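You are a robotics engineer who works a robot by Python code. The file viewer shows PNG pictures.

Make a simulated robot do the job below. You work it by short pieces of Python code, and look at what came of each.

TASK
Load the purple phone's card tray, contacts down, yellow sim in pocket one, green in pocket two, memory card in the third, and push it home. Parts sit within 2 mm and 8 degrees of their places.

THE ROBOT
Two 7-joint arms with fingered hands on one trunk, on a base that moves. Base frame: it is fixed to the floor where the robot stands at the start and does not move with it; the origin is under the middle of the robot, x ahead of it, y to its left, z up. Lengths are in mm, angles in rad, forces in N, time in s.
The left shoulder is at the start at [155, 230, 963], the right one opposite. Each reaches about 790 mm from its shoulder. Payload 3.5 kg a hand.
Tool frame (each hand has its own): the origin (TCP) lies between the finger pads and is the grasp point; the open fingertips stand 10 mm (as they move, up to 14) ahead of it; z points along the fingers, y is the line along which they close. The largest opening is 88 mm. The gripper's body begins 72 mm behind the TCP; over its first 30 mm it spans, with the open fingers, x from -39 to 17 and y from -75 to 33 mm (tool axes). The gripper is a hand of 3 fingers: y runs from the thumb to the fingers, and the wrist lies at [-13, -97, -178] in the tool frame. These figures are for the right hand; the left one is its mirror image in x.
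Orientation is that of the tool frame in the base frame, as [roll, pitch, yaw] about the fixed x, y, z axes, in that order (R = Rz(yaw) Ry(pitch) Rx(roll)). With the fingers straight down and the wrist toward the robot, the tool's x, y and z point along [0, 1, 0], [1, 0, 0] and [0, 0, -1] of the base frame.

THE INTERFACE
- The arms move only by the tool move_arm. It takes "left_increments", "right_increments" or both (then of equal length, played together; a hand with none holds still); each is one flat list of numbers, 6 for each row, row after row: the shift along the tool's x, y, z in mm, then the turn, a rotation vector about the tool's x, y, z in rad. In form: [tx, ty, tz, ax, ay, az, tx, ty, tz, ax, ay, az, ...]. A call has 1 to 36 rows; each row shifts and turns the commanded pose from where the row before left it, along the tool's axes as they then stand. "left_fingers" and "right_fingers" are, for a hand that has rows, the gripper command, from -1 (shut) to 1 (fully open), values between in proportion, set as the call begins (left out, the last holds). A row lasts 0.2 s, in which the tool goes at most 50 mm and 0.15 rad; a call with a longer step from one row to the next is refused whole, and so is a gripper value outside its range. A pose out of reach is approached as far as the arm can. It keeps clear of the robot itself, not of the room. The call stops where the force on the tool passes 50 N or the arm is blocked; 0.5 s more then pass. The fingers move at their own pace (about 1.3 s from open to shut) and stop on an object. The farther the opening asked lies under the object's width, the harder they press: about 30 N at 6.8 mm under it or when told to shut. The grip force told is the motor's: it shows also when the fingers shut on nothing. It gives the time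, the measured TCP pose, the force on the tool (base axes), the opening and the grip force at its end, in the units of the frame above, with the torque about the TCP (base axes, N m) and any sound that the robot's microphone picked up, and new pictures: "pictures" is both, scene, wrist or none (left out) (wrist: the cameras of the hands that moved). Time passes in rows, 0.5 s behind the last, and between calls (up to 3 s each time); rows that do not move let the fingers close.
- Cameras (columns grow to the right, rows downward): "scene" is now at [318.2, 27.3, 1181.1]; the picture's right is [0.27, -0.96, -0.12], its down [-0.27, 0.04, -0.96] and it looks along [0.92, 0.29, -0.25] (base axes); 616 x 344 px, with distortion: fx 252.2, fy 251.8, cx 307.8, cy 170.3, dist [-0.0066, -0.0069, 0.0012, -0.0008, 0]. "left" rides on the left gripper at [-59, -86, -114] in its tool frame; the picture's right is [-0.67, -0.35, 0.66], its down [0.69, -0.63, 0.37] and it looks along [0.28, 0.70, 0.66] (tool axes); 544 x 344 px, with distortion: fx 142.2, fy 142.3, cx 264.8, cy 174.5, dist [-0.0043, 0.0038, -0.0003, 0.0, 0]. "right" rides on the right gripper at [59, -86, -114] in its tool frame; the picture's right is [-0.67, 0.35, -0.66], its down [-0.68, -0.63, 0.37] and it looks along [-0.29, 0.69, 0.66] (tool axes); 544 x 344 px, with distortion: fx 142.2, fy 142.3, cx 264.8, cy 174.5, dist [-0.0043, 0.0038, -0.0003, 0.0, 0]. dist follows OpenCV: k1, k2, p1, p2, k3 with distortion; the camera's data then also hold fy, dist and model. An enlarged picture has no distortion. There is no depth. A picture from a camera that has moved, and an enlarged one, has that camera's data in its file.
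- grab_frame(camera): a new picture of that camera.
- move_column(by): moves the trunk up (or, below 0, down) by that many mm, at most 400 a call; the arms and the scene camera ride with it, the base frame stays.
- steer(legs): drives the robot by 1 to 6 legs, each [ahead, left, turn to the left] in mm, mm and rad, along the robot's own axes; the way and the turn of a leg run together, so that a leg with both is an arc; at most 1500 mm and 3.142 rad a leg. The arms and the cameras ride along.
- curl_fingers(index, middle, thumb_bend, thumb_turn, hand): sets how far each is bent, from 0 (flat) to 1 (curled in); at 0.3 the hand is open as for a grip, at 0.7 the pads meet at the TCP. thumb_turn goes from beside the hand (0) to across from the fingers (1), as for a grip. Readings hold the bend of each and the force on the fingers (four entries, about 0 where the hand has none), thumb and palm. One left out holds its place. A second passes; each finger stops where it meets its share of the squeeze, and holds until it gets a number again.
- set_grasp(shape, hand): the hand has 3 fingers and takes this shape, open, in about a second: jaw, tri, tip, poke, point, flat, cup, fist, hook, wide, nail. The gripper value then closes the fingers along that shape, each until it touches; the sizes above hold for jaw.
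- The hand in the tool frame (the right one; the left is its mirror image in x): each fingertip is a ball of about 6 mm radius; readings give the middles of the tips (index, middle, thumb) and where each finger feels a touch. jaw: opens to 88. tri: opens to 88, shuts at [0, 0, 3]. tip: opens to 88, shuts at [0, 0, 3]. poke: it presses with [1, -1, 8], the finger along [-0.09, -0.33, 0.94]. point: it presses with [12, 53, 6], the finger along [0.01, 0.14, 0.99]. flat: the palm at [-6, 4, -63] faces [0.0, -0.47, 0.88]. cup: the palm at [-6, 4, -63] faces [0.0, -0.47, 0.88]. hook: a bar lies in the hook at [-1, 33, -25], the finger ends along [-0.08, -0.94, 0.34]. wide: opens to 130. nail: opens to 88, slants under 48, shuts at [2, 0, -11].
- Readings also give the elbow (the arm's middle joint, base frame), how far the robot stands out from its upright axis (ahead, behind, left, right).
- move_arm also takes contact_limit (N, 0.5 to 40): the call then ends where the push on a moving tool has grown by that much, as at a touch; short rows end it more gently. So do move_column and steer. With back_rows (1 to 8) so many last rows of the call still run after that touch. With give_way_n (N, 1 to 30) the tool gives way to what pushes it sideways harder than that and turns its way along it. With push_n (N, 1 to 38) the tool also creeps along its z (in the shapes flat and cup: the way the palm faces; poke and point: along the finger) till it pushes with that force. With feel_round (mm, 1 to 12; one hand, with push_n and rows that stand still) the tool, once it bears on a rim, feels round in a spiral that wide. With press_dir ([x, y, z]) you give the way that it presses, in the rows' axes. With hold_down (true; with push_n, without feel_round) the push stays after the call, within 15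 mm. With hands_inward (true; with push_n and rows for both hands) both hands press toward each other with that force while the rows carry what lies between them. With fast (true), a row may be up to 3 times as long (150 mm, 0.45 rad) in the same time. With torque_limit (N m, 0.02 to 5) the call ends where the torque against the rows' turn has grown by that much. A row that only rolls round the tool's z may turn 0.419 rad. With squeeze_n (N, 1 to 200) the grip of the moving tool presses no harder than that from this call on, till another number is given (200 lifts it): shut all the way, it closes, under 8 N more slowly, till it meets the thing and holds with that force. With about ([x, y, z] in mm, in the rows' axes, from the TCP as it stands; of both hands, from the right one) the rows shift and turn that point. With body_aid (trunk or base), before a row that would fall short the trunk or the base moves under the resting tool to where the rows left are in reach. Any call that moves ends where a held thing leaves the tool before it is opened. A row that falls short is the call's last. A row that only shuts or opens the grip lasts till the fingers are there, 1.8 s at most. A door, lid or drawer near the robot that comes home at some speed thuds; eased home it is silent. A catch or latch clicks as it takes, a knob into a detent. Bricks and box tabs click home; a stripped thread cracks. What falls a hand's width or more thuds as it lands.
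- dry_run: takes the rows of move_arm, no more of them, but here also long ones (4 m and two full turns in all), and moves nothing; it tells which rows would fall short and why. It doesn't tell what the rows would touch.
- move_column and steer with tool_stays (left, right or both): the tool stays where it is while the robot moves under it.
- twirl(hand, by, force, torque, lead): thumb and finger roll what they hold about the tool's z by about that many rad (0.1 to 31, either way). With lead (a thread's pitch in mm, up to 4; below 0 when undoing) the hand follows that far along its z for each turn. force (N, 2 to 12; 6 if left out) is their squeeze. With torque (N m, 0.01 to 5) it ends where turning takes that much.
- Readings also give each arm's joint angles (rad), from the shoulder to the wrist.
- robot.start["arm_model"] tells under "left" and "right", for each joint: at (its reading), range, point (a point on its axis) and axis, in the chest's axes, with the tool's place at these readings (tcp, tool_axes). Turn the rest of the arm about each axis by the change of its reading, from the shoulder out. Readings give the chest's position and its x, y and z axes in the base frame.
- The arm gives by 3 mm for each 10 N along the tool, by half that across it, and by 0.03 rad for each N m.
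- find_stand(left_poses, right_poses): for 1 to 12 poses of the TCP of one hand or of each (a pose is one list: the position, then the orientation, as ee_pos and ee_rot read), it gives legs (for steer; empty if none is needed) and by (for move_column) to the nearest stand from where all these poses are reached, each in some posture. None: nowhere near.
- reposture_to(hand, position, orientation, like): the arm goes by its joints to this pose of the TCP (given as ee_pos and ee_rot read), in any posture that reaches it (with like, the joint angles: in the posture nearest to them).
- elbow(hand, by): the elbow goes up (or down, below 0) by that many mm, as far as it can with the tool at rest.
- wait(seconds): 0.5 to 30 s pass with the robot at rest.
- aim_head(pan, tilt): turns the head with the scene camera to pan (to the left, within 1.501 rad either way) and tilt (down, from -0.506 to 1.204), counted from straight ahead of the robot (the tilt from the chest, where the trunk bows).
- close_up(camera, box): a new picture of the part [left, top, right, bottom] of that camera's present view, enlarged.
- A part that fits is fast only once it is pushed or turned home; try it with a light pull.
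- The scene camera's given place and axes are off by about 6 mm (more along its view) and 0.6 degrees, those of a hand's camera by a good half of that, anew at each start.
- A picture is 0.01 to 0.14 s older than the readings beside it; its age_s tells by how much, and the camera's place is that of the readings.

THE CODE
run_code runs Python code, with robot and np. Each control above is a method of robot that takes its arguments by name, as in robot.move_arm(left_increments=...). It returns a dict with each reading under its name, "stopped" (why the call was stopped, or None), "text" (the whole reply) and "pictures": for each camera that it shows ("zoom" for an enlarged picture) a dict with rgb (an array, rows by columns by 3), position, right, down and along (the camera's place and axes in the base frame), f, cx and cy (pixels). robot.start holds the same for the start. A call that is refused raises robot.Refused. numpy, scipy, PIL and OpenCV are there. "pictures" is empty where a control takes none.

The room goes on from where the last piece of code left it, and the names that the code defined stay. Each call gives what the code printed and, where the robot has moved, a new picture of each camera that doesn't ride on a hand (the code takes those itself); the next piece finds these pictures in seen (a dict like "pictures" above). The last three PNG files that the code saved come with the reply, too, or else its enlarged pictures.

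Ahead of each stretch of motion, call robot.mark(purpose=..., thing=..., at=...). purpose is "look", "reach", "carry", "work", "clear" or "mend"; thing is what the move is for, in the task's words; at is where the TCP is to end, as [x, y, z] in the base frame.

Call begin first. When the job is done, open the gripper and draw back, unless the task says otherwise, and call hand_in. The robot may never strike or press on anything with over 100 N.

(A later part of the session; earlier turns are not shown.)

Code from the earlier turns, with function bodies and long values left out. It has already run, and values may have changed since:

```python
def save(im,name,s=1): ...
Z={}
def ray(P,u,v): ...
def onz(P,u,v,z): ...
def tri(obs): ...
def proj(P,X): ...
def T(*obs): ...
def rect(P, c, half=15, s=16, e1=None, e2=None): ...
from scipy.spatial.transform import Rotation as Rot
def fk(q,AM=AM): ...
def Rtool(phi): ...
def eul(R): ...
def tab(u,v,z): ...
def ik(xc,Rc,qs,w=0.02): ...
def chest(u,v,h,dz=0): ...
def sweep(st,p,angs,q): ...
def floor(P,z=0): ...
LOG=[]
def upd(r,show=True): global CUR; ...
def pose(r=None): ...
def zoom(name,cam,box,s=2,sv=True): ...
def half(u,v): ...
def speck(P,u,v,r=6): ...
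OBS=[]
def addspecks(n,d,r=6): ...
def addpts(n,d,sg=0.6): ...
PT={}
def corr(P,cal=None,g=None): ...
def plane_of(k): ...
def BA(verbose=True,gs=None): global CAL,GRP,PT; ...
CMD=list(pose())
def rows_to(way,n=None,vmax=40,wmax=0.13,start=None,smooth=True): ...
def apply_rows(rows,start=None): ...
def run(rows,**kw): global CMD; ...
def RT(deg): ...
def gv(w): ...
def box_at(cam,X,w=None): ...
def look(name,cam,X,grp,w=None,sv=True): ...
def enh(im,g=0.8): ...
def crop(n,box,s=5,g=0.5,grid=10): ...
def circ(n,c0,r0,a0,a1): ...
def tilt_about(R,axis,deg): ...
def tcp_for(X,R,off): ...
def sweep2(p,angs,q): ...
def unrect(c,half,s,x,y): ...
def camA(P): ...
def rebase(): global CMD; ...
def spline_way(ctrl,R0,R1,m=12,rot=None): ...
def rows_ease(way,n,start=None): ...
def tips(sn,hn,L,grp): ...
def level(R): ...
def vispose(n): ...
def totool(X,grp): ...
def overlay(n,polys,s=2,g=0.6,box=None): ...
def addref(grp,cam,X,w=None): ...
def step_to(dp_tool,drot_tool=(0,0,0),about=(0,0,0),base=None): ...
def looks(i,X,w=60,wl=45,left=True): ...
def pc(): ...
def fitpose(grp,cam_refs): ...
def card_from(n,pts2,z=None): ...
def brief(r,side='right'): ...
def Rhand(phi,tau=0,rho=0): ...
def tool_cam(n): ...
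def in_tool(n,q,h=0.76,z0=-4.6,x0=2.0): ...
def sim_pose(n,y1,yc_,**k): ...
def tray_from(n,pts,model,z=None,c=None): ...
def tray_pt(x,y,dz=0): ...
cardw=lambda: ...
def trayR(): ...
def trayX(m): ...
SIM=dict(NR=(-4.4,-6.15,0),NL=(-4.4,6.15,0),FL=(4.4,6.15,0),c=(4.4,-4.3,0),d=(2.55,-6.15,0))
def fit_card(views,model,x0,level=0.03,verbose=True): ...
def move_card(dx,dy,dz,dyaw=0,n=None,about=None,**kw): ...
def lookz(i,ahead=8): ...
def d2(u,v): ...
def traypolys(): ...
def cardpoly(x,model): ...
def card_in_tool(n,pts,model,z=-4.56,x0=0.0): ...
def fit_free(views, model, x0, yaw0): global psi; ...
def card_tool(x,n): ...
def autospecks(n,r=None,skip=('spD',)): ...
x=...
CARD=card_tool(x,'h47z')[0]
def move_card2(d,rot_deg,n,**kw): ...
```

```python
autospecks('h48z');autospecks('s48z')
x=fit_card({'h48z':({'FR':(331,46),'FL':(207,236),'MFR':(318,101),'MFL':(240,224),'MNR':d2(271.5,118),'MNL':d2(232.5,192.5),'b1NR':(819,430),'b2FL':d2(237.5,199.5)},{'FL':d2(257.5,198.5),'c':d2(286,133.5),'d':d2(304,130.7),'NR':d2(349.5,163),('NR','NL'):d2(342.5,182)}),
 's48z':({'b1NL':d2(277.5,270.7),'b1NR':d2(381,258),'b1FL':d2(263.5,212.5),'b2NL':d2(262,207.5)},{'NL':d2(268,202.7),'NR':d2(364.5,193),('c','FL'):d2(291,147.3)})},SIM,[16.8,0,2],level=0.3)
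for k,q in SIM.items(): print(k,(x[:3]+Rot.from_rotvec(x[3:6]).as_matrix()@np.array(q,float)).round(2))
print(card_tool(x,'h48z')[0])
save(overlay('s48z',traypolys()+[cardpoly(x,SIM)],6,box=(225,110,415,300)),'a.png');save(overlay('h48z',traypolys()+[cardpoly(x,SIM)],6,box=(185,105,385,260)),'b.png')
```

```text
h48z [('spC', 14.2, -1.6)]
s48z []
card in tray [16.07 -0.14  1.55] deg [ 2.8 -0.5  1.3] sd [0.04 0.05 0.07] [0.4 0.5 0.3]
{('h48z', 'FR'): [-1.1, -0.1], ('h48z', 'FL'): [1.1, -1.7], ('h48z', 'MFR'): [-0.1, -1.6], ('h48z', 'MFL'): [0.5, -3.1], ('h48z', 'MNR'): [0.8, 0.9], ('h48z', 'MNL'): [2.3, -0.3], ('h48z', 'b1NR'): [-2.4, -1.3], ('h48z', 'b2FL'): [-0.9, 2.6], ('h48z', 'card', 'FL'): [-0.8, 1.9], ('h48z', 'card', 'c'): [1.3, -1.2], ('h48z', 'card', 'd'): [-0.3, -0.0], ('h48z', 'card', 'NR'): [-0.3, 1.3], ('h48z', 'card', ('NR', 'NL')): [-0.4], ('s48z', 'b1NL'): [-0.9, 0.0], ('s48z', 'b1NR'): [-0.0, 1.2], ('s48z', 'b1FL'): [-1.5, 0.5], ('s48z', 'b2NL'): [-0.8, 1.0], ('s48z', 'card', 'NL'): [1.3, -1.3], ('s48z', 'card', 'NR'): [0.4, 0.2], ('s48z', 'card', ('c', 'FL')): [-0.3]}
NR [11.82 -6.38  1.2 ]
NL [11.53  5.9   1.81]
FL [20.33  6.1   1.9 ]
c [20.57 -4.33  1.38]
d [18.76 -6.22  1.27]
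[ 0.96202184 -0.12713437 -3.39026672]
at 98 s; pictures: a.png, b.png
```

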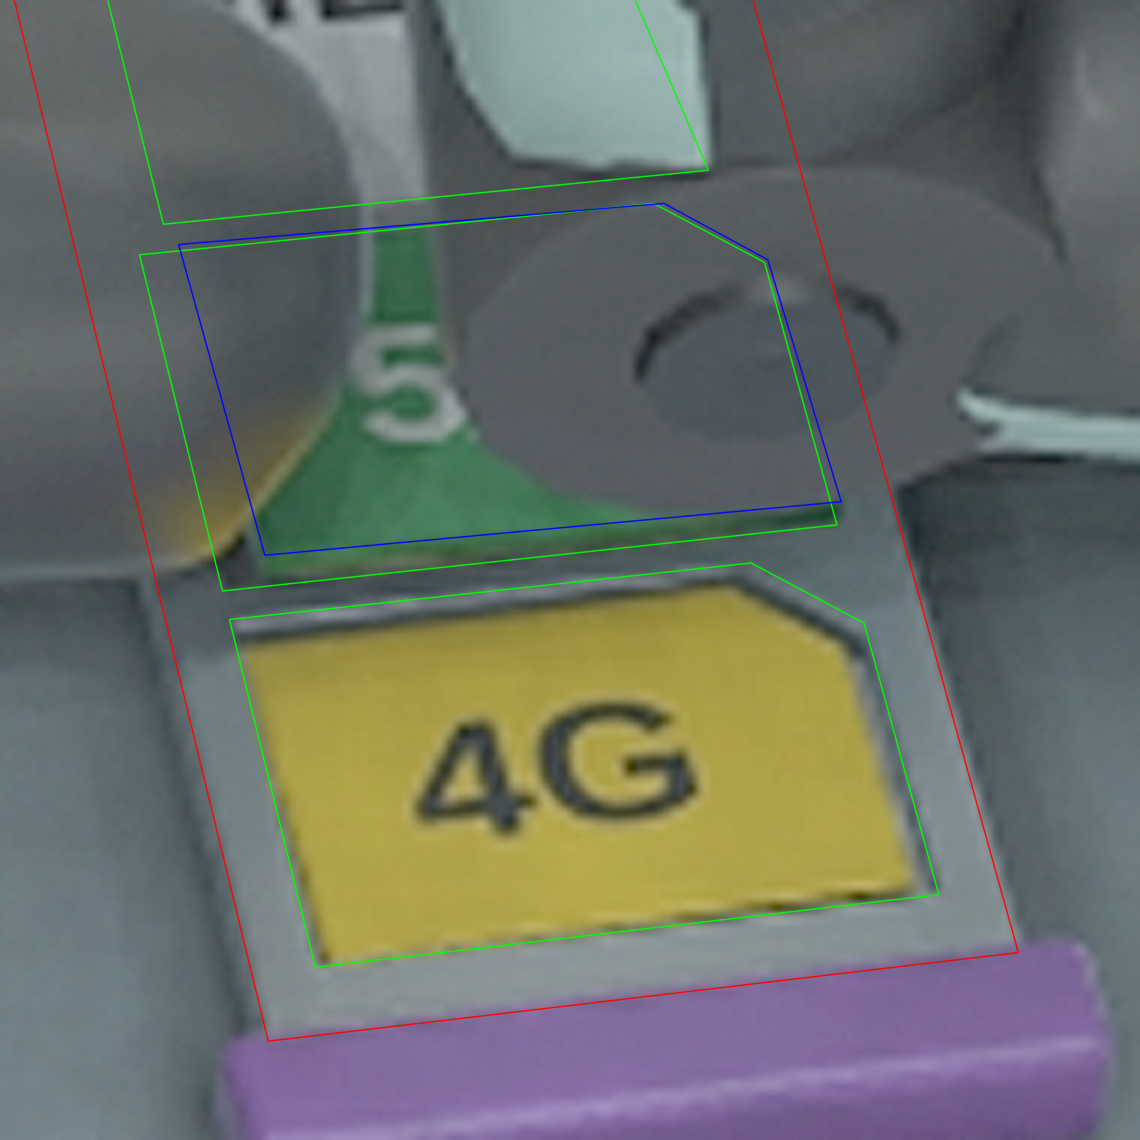

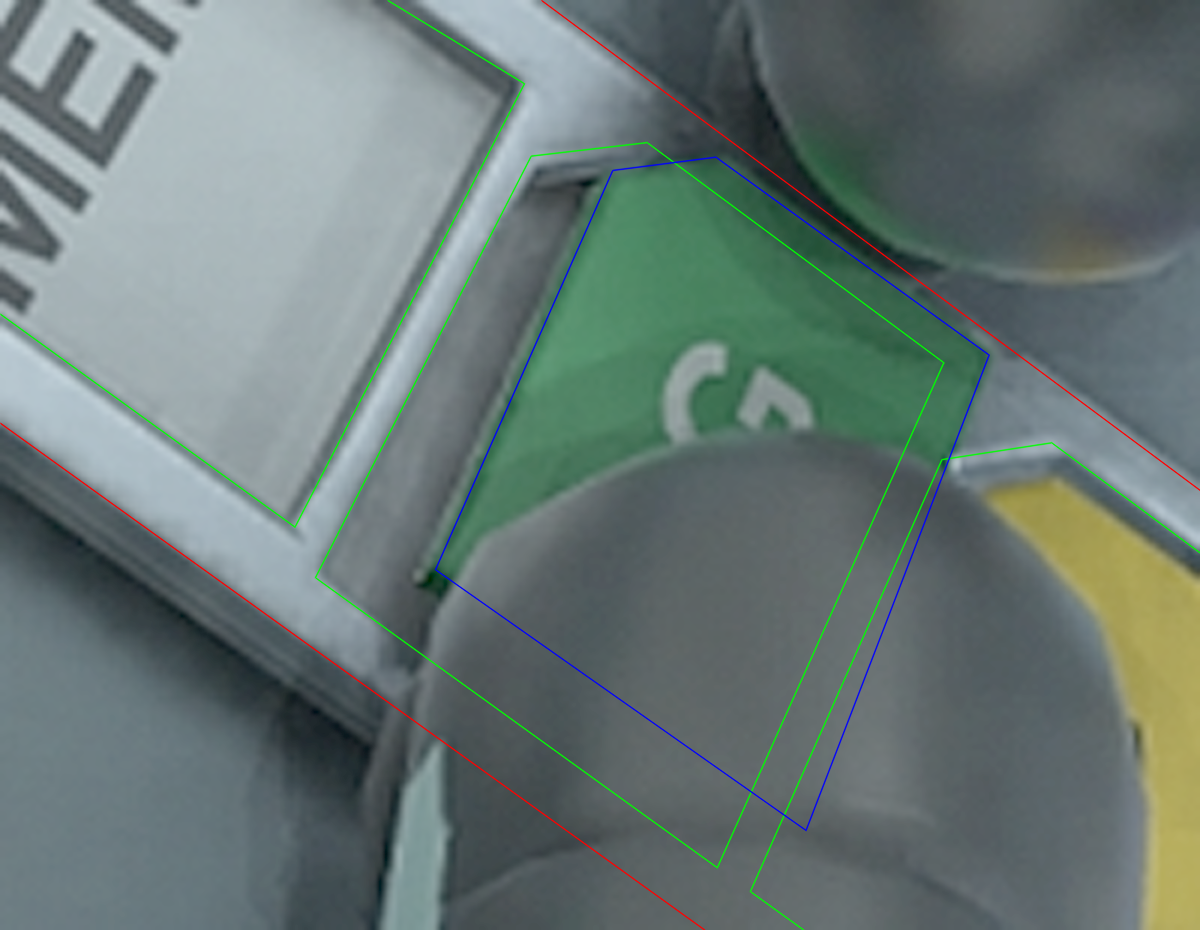

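```python
CARD=card_tool(x,'h48z')[0]
r=move_card2([0.7,0.2,-0.55],[0,0,-1.1],2)
lookz(49,ahead=2)
save(crop('s49z',(225,110,415,300),6,0.6),'a.png');save(crop('h49z',(185,105,385,260),6,0.6),'b.png');save(enh(Z['h49z']['rgb'],0.7),'c.png',2)
```

```text
t 98.6 stopped None
ee_pos [797.7, 87.4, 821.9]; ee_rot [3.126, -0.151, -0.228]; wrist_force [0.4, -0.4, 0.7]; width 6.9; grip_force 3.4; finger forces [2.2, 0.0, 0.0, 0.1, 2.2, 0.0]; fingertips [[2.2, 9.9, -10.2], [-6.6, -2.4, -45.5], [1.3, -10.6, -11.0]]; touch [[-0.6, 5.4, -5.1], None, [-2.5, -6.0, -4.8]]; bend [0.73, 0.97, 0.5, 1.0]; joint angles [2.349, 1.068, -1.798, 2.018, -2.253, 2.428, -0.808]
meas-cmd (tab) [-0.11  1.02  1.46] rot mrad [-4.   2.4  2.4] TCP tab [ 786.82 -157.75  821.9 ]
at 99 s; pictures: scene, a.png, b.png, c.png
```

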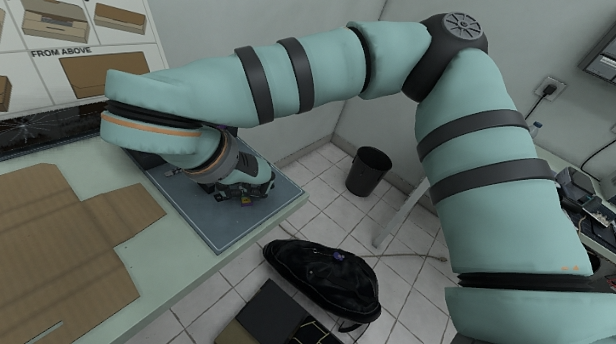

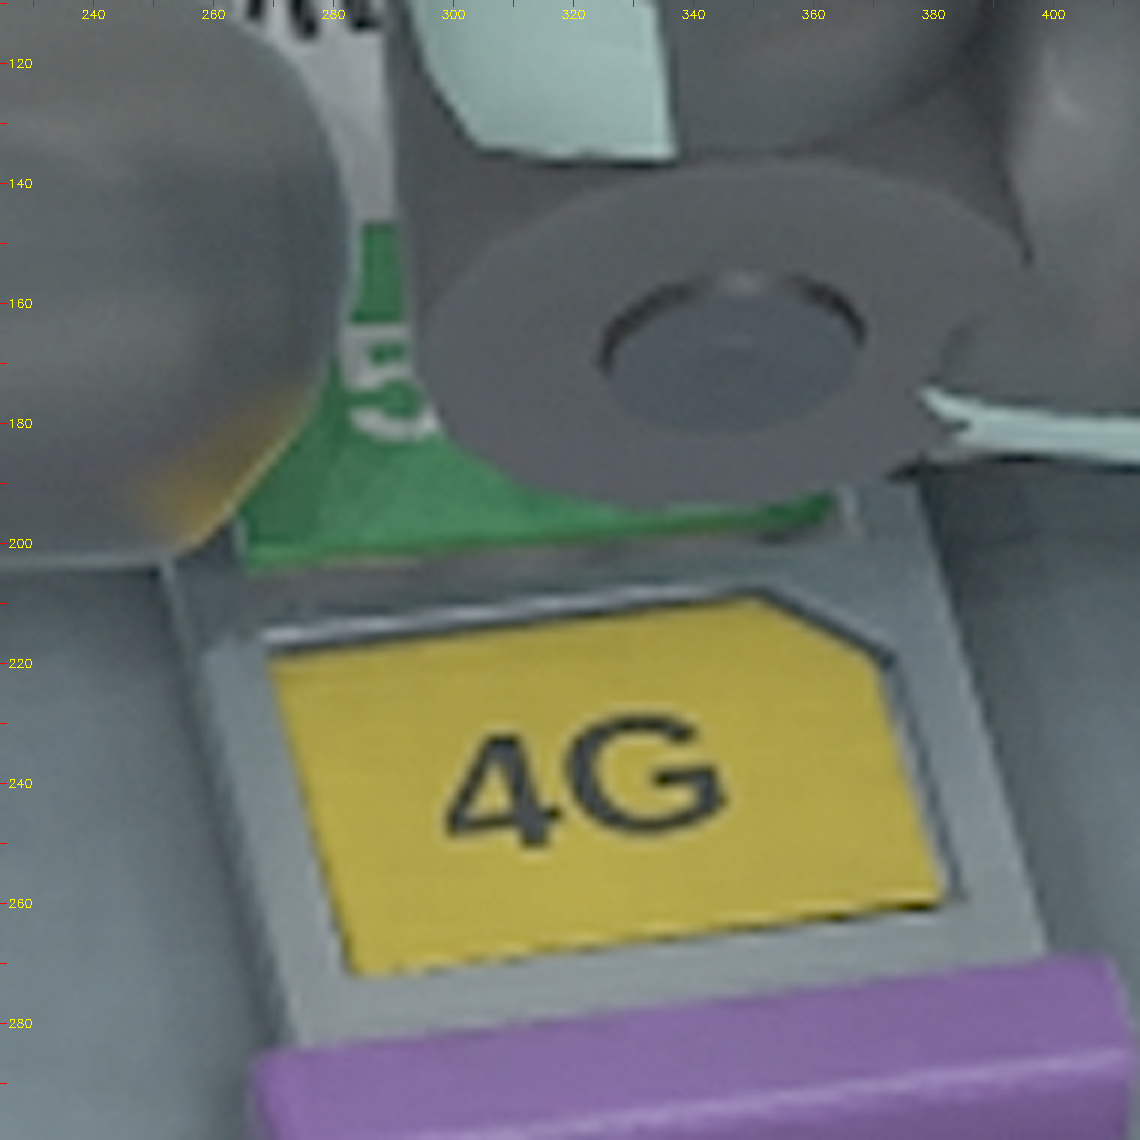

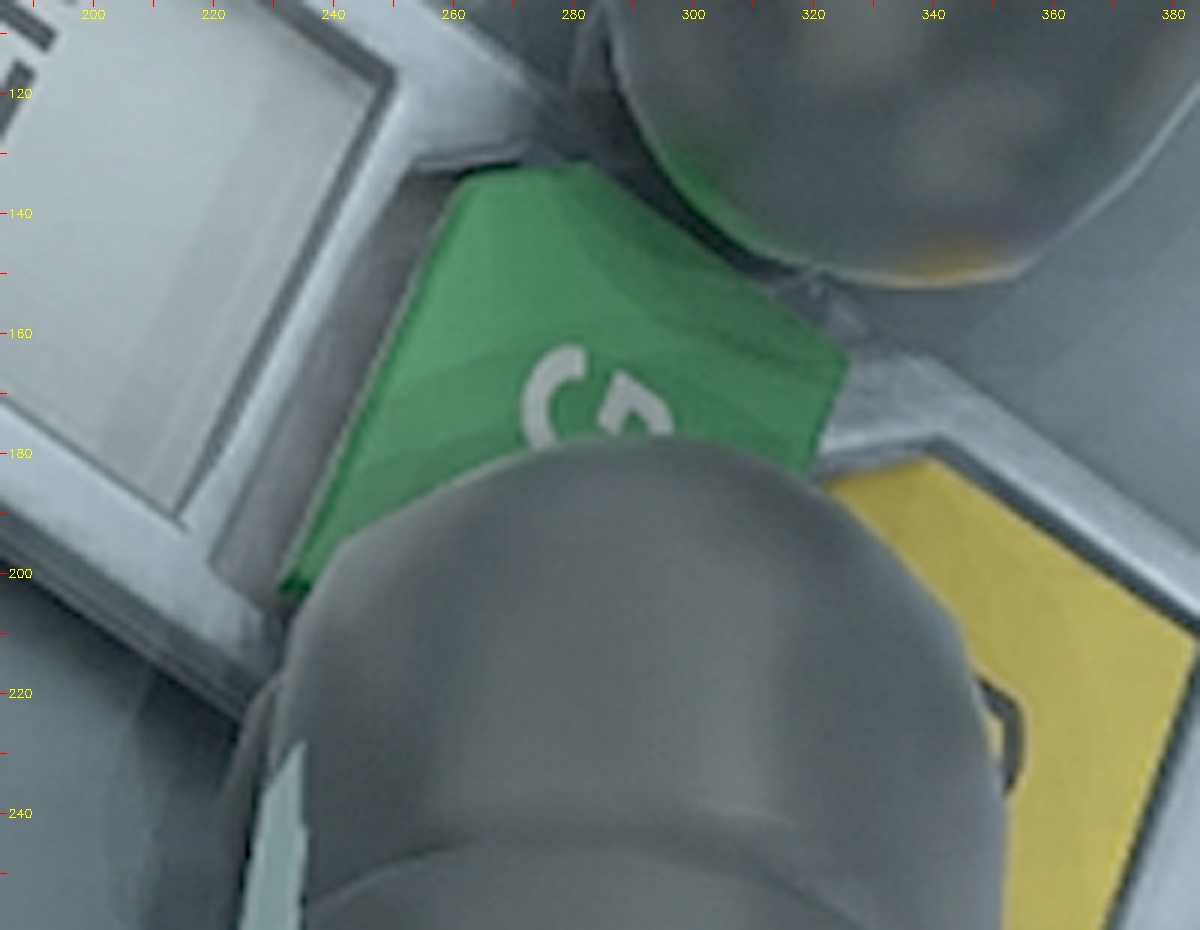

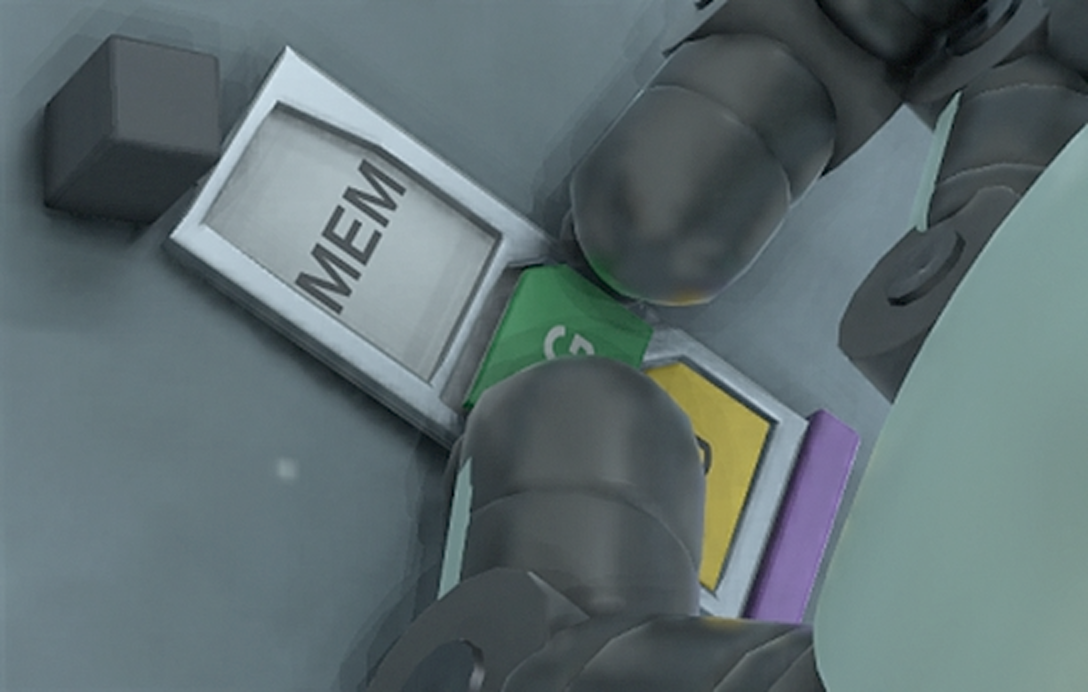

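```python
autospecks('h49z');autospecks('s49z')
x=fit_card({'h49z':({'FR':(287,46),'FL':(168,238),'MFR':(276,101),'MFL':(201,226),'MNR':d2(250.5,116.5),'MNL':d2(213.5,191),'b1NR':(777,421),'b2FL':d2(219,198.5),'b1NL':(714,598)},{'FL':d2(234,199.5),'c':d2(262,134),'d':d2(281.5,131.3),'NR':d2(326.3,164),('NR','NL'):d2(319,183)}),
 's49z':({'b1NL':d2(282.5,273),'b1NR':d2(385.5,260),'b1FL':d2(268,214.5),'b2NL':d2(266.5,209.5),'b2NR':d2(368,198.5)},{'NL':d2(265,201.5),'NR':d2(362,193.5),('c','FL'):d2(288,146.3)})},SIM,[16.8,0,2],level=0.3)
for k,q in SIM.items(): print(k,(x[:3]+Rot.from_rotvec(x[3:6]).as_matrix()@np.array(q,float)).round(2))
print(card_tool(x,'h49z')[0])
```

```text
h49z [('spC', -5.7, 0.2)]
s49z []
card in tray [16.44  0.65  1.75] deg [ 2.7 -0.7  0.2] sd [0.04 0.05 0.07] [0.4 0.5 0.3]
{('h49z', 'FR'): [-0.7, -0.7], ('h49z', 'FL'): [1.0, -1.5], ('h49z', 'MFR'): [-0.5, -1.8], ('h49z', 'MFL'): [-0.0, -3.5], ('h49z', 'MNR'): [1.4, 0.9], ('h49z', 'MNL'): [2.5, 1.3], ('h49z', 'b1NR'): [-1.1, 0.7], ('h49z', 'b2FL'): [-1.4, 3.1], ('h49z', 'b1NL'): [-0.5, -3.0], ('h49z', 'card', 'FL'): [-0.8, 1.4], ('h49z', 'card', 'c'): [2.7, -1.1], ('h49z', 'card', 'd'): [-1.8, 0.1], ('h49z', 'card', 'NR'): [-0.5, 1.5], ('h49z', 'card', ('NR', 'NL')): [-0.0], ('s49z', 'b1NL'): [-1.8, -0.6], ('s49z', 'b1NR'): [0.0, 1.1], ('s49z', 'b1FL'): [-1.5, 0.4], ('s49z', 'b2NL'): [-0.8, 0.9], ('s49z', 'b2NR'): [1.0, 0.8], ('s49z', 'card', 'NL'): [1.1, -1.1], ('s49z', 'card', 'NR'): [0.4, -0.4], ('s49z', 'card', ('c', 'FL')): [0.1]}
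NR [12.06 -5.51  1.41]
NL [12.01  6.77  1.99]
FL [20.81  6.8   2.1 ]
c [20.85 -3.64  1.61]
d [19.01 -5.49  1.5 ]
[ 1.20857154 -0.5570749  -3.91919365]
at 99 s; pictures: none, as the robot has not moved
```

```python
CARD=card_tool(x,'h49z')[0]
r=move_card2([0.3,-0.6,-0.8],[0,0,0],2)
lookz(50,ahead=2)
save(crop('s50z',(225,110,415,300),6,0.6),'a.png');save(crop('h50z',(185,105,385,260),6,0.6),'b.png');save(enh(Z['h50z']['rgb'],0.7),'c.png',2)
```

```text
t 99.0 stopped None
ee_pos [798.2, 87.1, 821.5]; ee_rot [3.126, -0.151, -0.228]; wrist_force [-0.1, -0.4, -0.6]; width 7.8; grip_force 2.5; finger forces [2.7, 0.0, 0.0, 0.1, 2.7, 0.0]; fingertips [[2.7, 8.7, -9.2], [-6.6, -2.4, -45.5], [1.9, -11.2, -12.2]]; touch [[-0.8, 4.7, -6.4], None, [-2.4, -6.2, -5.3]]; bend [0.74, 0.97, 0.5, 1.0]; joint angles [2.347, 1.068, -1.798, 2.018, -2.255, 2.426, -0.808]
meas-cmd (tab) [0.43 0.23 0.41] rot mrad [-0.  0.  0.] TCP tab [ 787.2  -158.19  821.5 ]
at 99 s; pictures: scene, a.png, b.png, c.png
```

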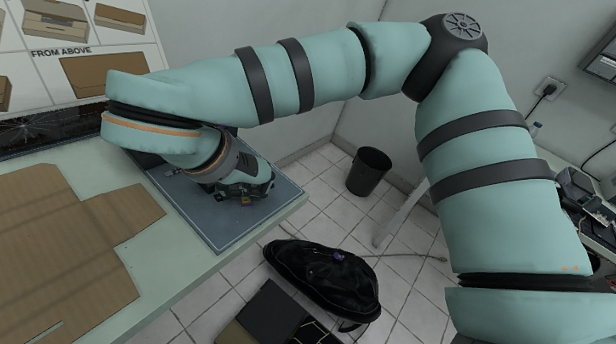

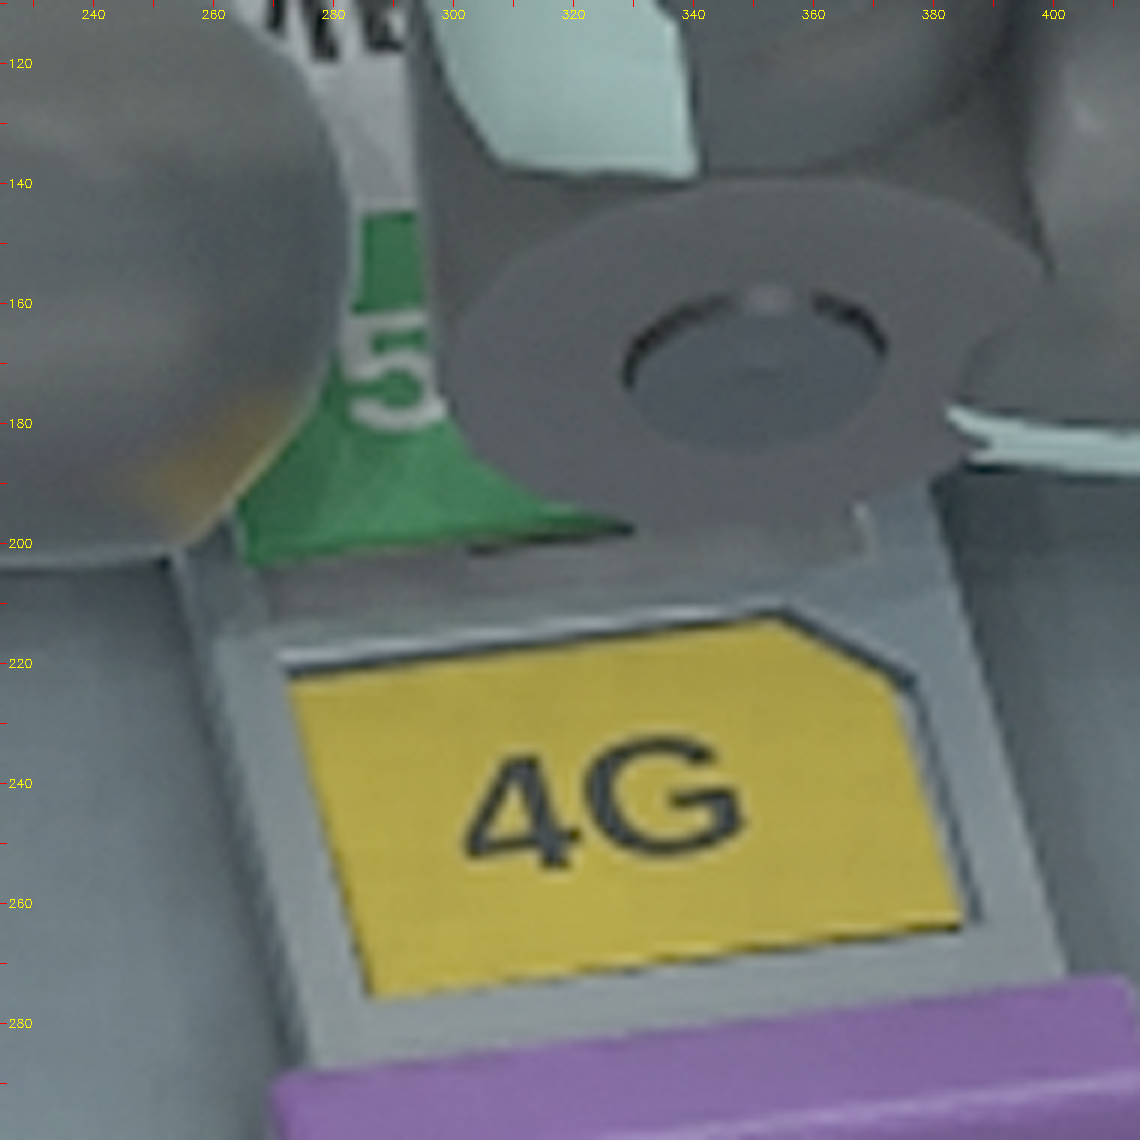

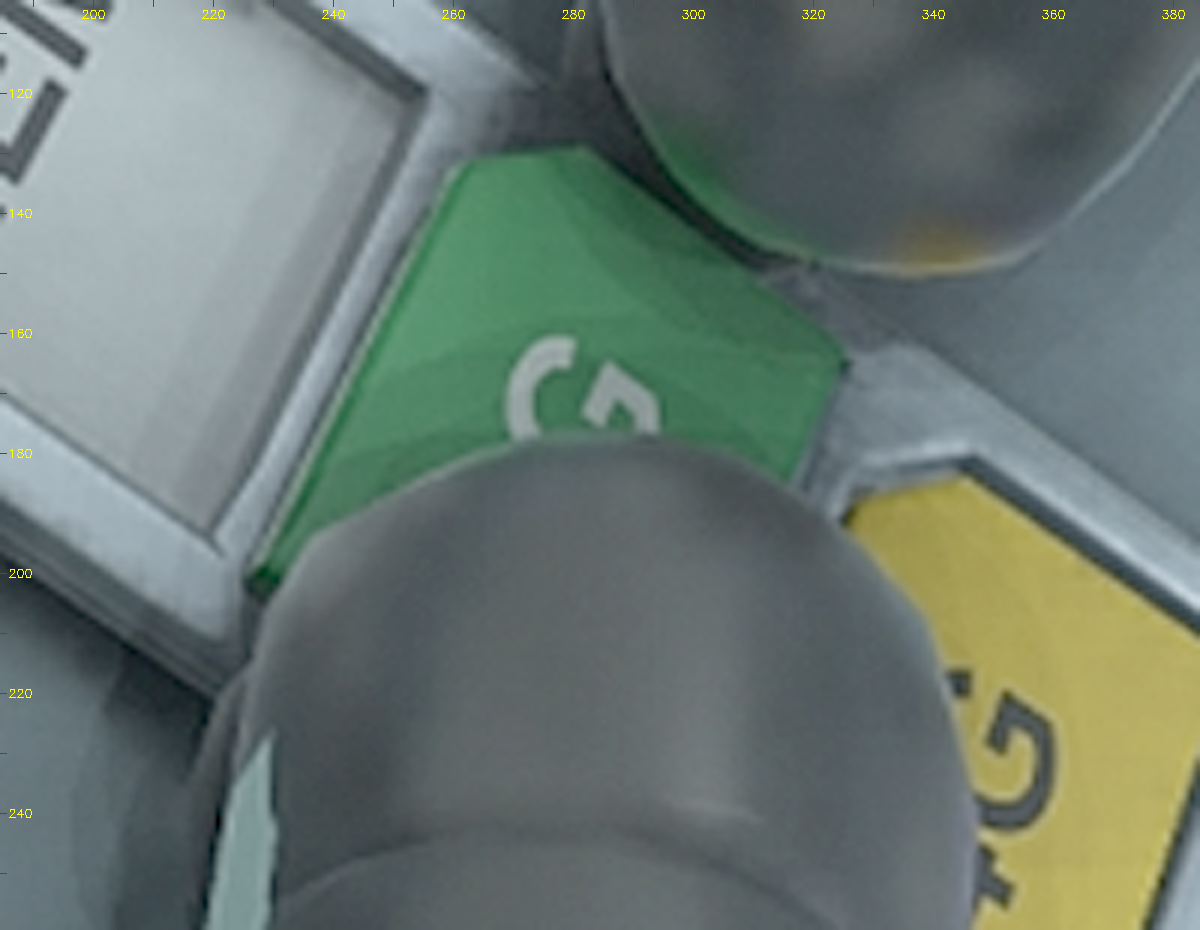

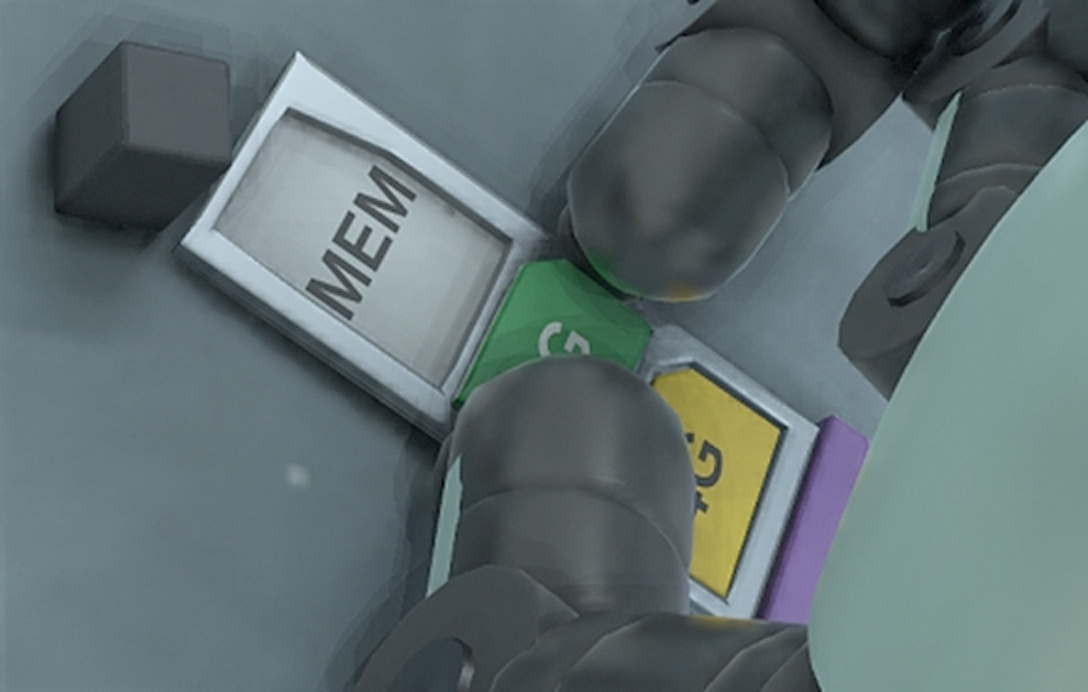

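```python
autospecks('h50z');autospecks('s50z')
x=fit_card({'h50z':({'FR':(298,52),'FL':(180,245),'MFR':(288,108),'MFL':(212,232),'MNR':d2(256,119.5),'MNL':d2(219,194.5),'b1NR':(788,427),'b1NL':(726,605)},{'FL':d2(229,198.5),'c':d2(262,131.3),'d':d2(281.5,128.7),'NR':d2(325.5,164.5),('NR','NL'):d2(316,184.5)}),
 's50z':({'b1NL':d2(285.5,276.3),'b1NR':d2(388.5,263.3),'b1FL':d2(271,218),'b2NL':d2(269.5,213),'b2NR':d2(371,201.7)},{'NL':d2(264.5,200.5),('NL','NR'):d2(322,194.7),('c','FL'):d2(289,144.7)})},SIM,[16.8,0,2],level=0.3)
for k,q in SIM.items(): print(k,(x[:3]+Rot.from_rotvec(x[3:6]).as_matrix()@np.array(q,float)).round(2))
print(card_tool(x,'h50z')[0])
```

```text
h50z [('spC', -5.4, 0.7)]
s50z []
card in tray [17.54  0.69  1.56] deg [-0.7 -1.9 -1.2] sd [0.04 0.06 0.07] [0.5 0.5 0.3]
{('h50z', 'FR'): [-0.8, -0.4], ('h50z', 'FL'): [0.3, -1.5], ('h50z', 'MFR'): [-1.5, -2.3], ('h50z', 'MFL'): [0.2, -2.6], ('h50z', 'MNR'): [1.4, 1.7], ('h50z', 'MNL'): [2.8, 1.6], ('h50z', 'b1NR'): [-1.0, 1.9], ('h50z', 'b1NL'): [-1.1, -2.2], ('h50z', 'card', 'FL'): [-1.1, 0.5], ('h50z', 'card', 'c'): [2.1, -0.3], ('h50z', 'card', 'd'): [-1.3, 1.2], ('h50z', 'card', 'NR'): [-0.3, -0.3], ('h50z', 'card', ('NR', 'NL')): [0.4], ('s50z', 'b1NL'): [-1.6, -0.7], ('s50z', 'b1NR'): [0.2, 1.1], ('s50z', 'b1FL'): [-1.3, 0.0], ('s50z', 'b2NL'): [-0.6, 0.6], ('s50z', 'b2NR'): [1.1, 1.1], ('s50z', 'card', 'NL'): [1.2, -0.3], ('s50z', 'card', ('NL', 'NR')): [-0.2], ('s50z', 'card', ('c', 'FL')): [-0.9]}
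NR [13.01 -5.37  1.48]
NL [13.27  6.93  1.34]
FL [22.06  6.75  1.63]
c [21.84 -3.7   1.75]
d [19.96 -5.51  1.71]
[ 1.67798817 -0.80944766 -4.03837377]
at 99 s; pictures: none, as the robot has not moved
```

```python
CARD=card_tool(x,'h50z')[0]
r=move_card2([-0.65,-0.55,-0.5],[0,0,0.6],2)
lookz(51,ahead=2)
save(crop('s51z',(225,110,415,300),6,0.6),'a.png');save(crop('h51z',(185,105,385,260),6,0.6),'b.png');save(enh(Z['h51z']['rgb'],0.7),'c.png',2)
```

```text
t 99.6 stopped None
ee_pos [796.7, 85.8, 819.8]; ee_rot [3.127, -0.149, -0.218]; wrist_force [-0.1, 0.3, 0.6]; width 7.8; grip_force 3.6; finger forces [2.7, 0.0, 0.0, 0.0, 2.6, 0.0]; fingertips [[2.7, 8.7, -9.2], [-6.6, -2.4, -45.5], [1.9, -11.2, -12.2]]; touch [[-1.1, 5.5, -5.1], None, [-0.8, -6.1, -5.0]]; bend [0.74, 0.97, 0.5, 1.0]; joint angles [2.347, 1.073, -1.799, 2.028, -2.258, 2.423, -0.81]
meas-cmd (tab) [-0.98 -0.61 -1.21] rot mrad [ 1.7  1.3 -0.3] TCP tab [ 785.38 -158.97  819.8 ]
at 100 s; pictures: scene, a.png, b.png, c.png
```

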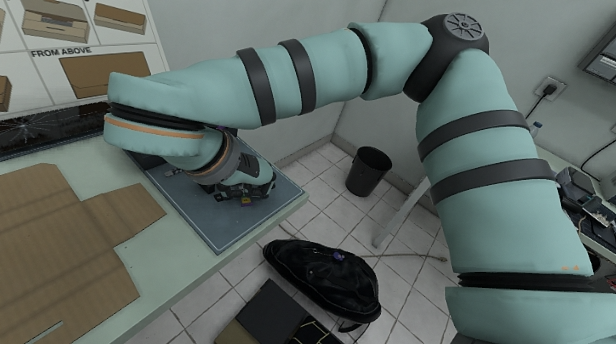

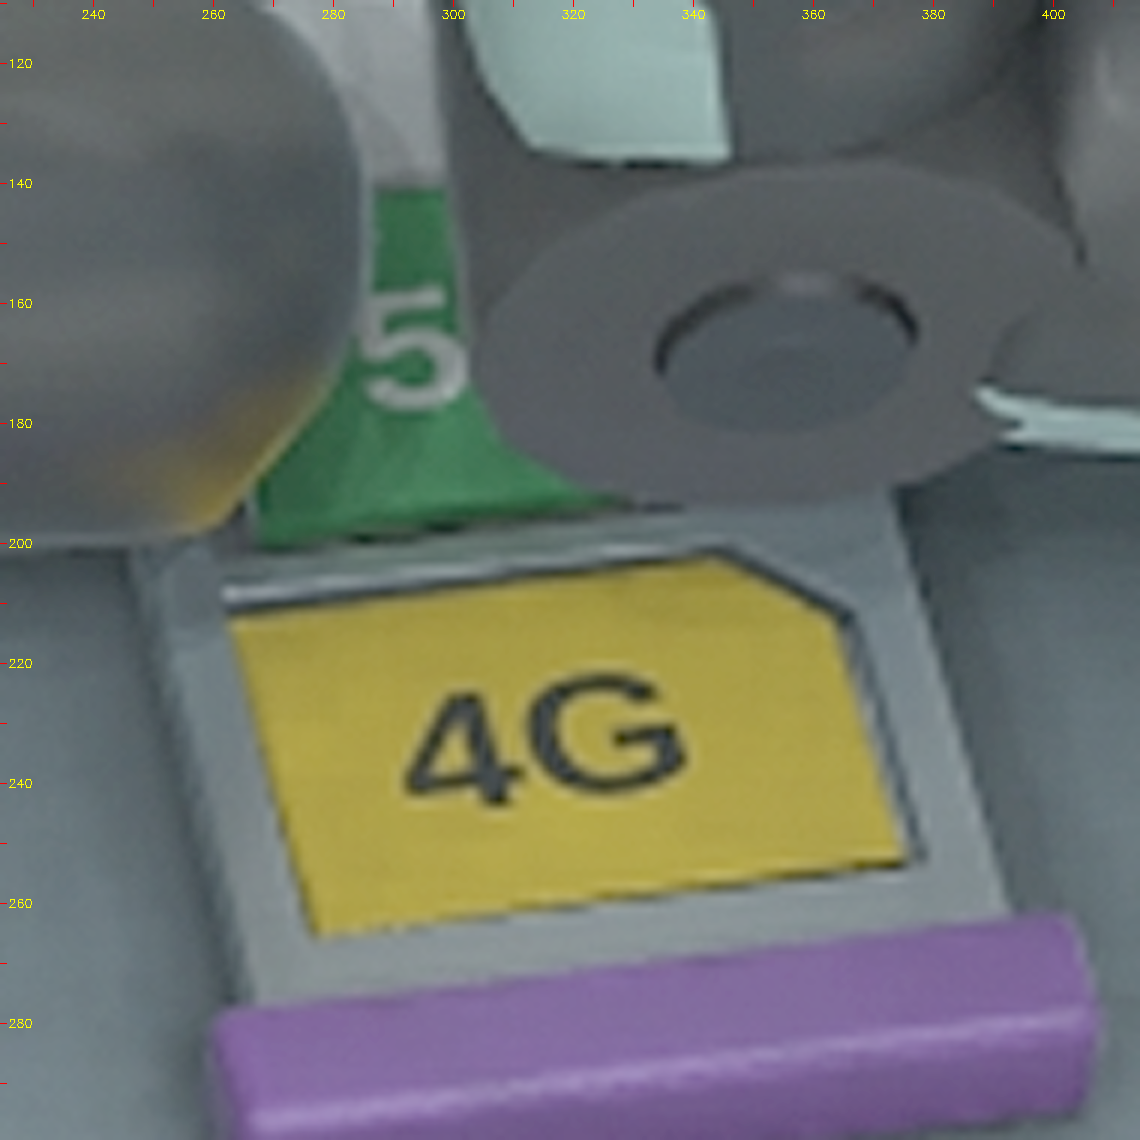

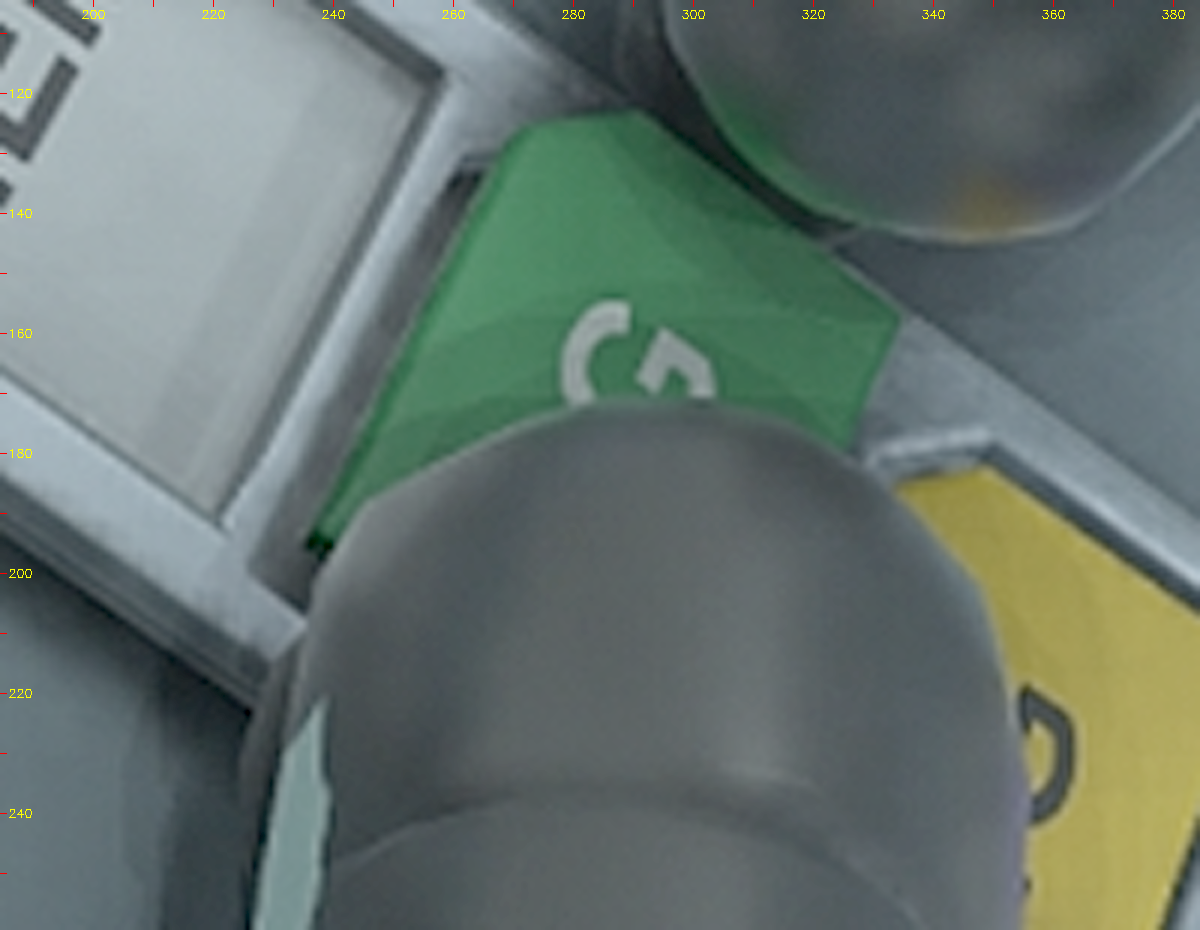

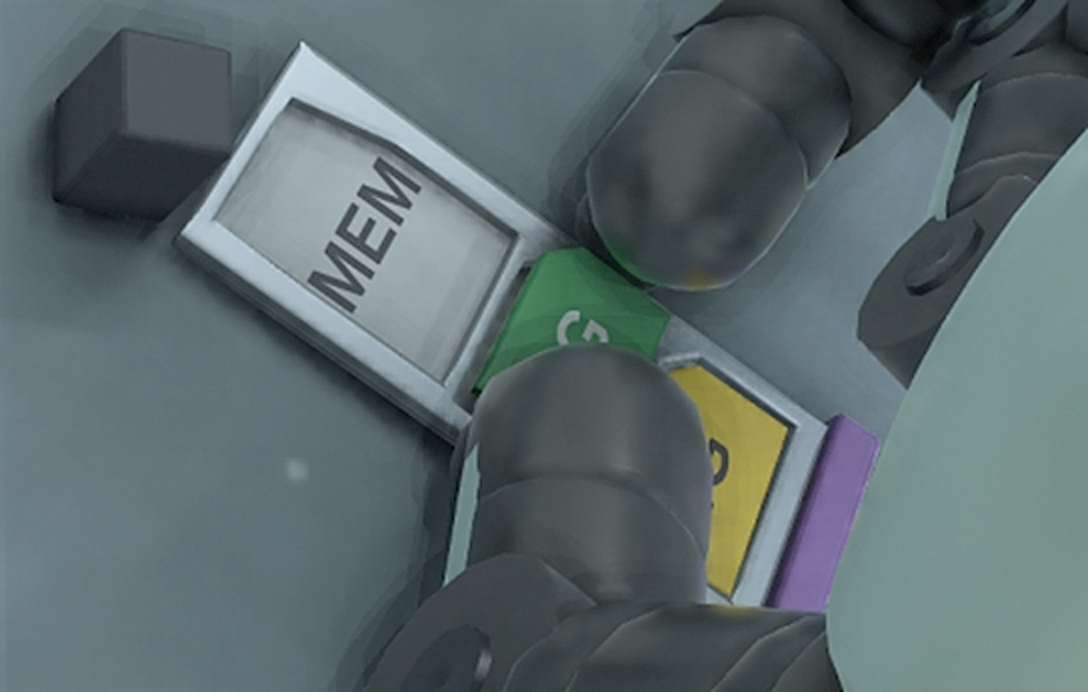

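```python
autospecks('h51z');autospecks('s51z')
x=fit_card({'h51z':({'FR':(302,43),'FL':(176,240),'MFR':(291,98),'MFL':(210,227),'MNR':d2(259,116.5),'MNL':d2(221,192),'b1NR':(797,426),'b2FL':d2(225.5,198.5),'b1NL':(733,603)},{'FL':d2(239,192),'c':d2(272,125.5),'d':d2(291.5,122.8),'NR':d2(334.5,157.5),('NR','NL'):d2(325.5,178.5)}),
 's51z':({'b1NL':d2(276,266),'b1NR':d2(379.3,253),'b1FL':d2(261.5,207.7),'b2NL':d2(260.3,202.7)},{'NL':d2(267,197.5),('NL','NR'):d2(319,192),('c','FL'):d2(292,141)})},SIM,[16.8,0,2],level=0.3)
for k,q in SIM.items(): print(k,(x[:3]+Rot.from_rotvec(x[3:6]).as_matrix()@np.array(q,float)).round(2))
print(card_tool(x,'h51z')[0])
am=robot.start['arm_model']['right'];print(am if len(str(am))<3000 else str(am)[:3000])
for L in LOG[-6:]: print(L['t'],L['right_joint angles'],L['chest position'],L['chest axes'])
```

```text
h51z [('spC', 0.2, -2.1)]
s51z []
card in tray [16.74 -0.73  1.  ] deg [-0.6 -2.7 -0.7] sd [0.04 0.06 0.07] [0.5 0.5 0.3]
{('h51z', 'FR'): [-1.5, -0.9], ('h51z', 'FL'): [3.4, -4.4], ('h51z', 'MFR'): [-2.0, -1.2], ('h51z', 'MFL'): [2.1, -5.5], ('h51z', 'MNR'): [0.8, 1.1], ('h51z', 'MNL'): [1.4, 1.5], ('h51z', 'b1NR'): [-1.2, -0.5], ('h51z', 'b2FL'): [-0.5, 5.5], ('h51z', 'b1NL'): [-1.8, -1.5], ('h51z', 'card', 'FL'): [-1.3, 1.3], ('h51z', 'card', 'c'): [1.7, -1.2], ('h51z', 'card', 'd'): [-1.9, 0.5], ('h51z', 'card', 'NR'): [0.5, 1.7], ('h51z', 'card', ('NR', 'NL')): [0.3], ('s51z', 'b1NL'): [-1.5, -0.1], ('s51z', 'b1NR'): [-0.3, 1.7], ('s51z', 'b1FL'): [-1.2, 0.6], ('s51z', 'b2NL'): [-1.1, 1.1], ('s51z', 'card', 'NL'): [2.3, -0.5], ('s51z', 'card', ('NL', 'NR')): [-0.0], ('s51z', 'card', ('c', 'FL')): [-1.3]}
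NR [12.26 -6.83  0.86]
NL [12.42  5.47  0.73]
FL [21.21  5.36  1.15]
c [21.07 -5.09  1.26]
d [19.2  -6.91  1.19]
[ 1.80078509 -0.90503791 -4.25738181]
{'at': [2.71905, 1.21894, -1.45316, 1.59907, -2.08898, 2.01708, -2.84768], 'range': [[-1.15192, 2.96706], [-0.40143, 2.56563], [-2.56563, 2.56563], [0.03491, 2.51327], [-2.86234, 2.86234], [-2.86234, 2.86234], [-3.00197, 3.00197]], 'point': [[35.4, -173.4, -0.2], [43.4, -229.6, 36.2], [65.5, -283.4, 105.2], [123.5, -385.9, 282.5], [149.6, -327.6, 353.9], [189.9, -168.4, 458.0], [238.2, -168.4, 431.7]], 'axis': [[-0.0012, -0.9555, 0.2951], [0.9138, -0.1209, -0.3877], [0.2454, -0.5962, 0.7644], [-0.9455, 0.0269, 0.3245], [0.207, 0.819, 0.5352], [0.32, 0.8293, -0.4581], [0.8787, 0.0003, -0.4775]], 'slides': [False, False, False, False, False, False, False], 'tcp': [351.7, -155.6, 336.3], 'tool_axes': [[0.0004, 1.0, 0.0013], [0.9101, -0.0009, 0.4144], [0.4144, 0.0011, -0.9101]]}
94.0 [2.395, 1.234, -1.899, 2.012, -2.423, 2.138, -1.236] [372.1, 260.4, 953.9] [[0.9087, 0.0859, -0.4084], [-0.0943, 0.9955, -0.0003], [0.4066, 0.0388, 0.9128]]
96.7 [2.365, 1.105, -1.791, 2.066, -2.272, 2.382, -0.866] [372.2, 260.6, 953.9] [[0.9087, 0.0858, -0.4085], [-0.0943, 0.9955, -0.0005], [0.4067, 0.0389, 0.9128]]
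97.8 [2.349, 1.073, -1.798, 2.032, -2.26, 2.421, -0.812] [372.1, 260.6, 953.9] [[0.9087, 0.0858, -0.4085], [-0.0942, 0.9955, -0.0005], [0.4066, 0.0389, 0.9128]]
98.6 [2.349, 1.068, -1.798, 2.018, -2.253, 2.428, -0.808] [372.2, 260.6, 953.9] [[0.9087, 0.0858, -0.4086], [-0.0943, 0.9955, -0.0005], [0.4067, 0.039, 0.9127]]
99.0 [2.347, 1.068, -1.798, 2.018, -2.255, 2.426, -0.808] [372.2, 260.6, 953.9] [[0.9087, 0.0858, -0.4086], [-0.0943, 0.9955, -0.0005], [0.4067, 0.039, 0.9127]]
99.6 [2.347, 1.073, -1.799, 2.028, -2.258, 2.423, -0.81] [372.2, 260.6, 953.9] [[0.9087, 0.0858, -0.4085], [-0.0943, 0.9955, -0.0005], [0.4067, 0.0389, 0.9127]]
at 100 s; pictures: none, as the robot has not moved
```

```python
CARD=card_tool(x,'h51z')[0]
r=move_card2([0.05,0.75,0.1],[0,0,0],1)
lookz(52,ahead=2)
save(crop('s52z',(225,110,415,300),6,0.6),'a.png');save(crop('h52z',(185,105,385,260),6,0.6),'b.png');save(enh(Z['h52z']['rgb'],0.7),'c.png',2)
```

```text
t 99.9 stopped None
ee_pos [796.7, 85.8, 819.9]; ee_rot [3.127, -0.149, -0.22]; wrist_force [0.4, -1.8, 0.1]; width 7.8; grip_force 2.4; finger forces [2.7, 0.1, 0.0, 0.1, 2.6, 0.0]; fingertips [[2.7, 8.7, -9.2], [-6.6, -2.4, -45.5], [1.9, -11.2, -12.2]]; touch [[-0.5, 5.2, -4.8], None, [-0.9, -7.0, -4.3]]; bend [0.74, 0.97, 0.5, 1.0]; joint angles [2.349, 1.073, -1.799, 2.028, -2.257, 2.423, -0.81]
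meas-cmd (tab) [-0.41 -0.63  0.  ] rot mrad [-0. -0. -2.] TCP tab [ 785.38 -158.97  819.9 ]
at 100 s; pictures: scene, a.png, b.png, c.png
```

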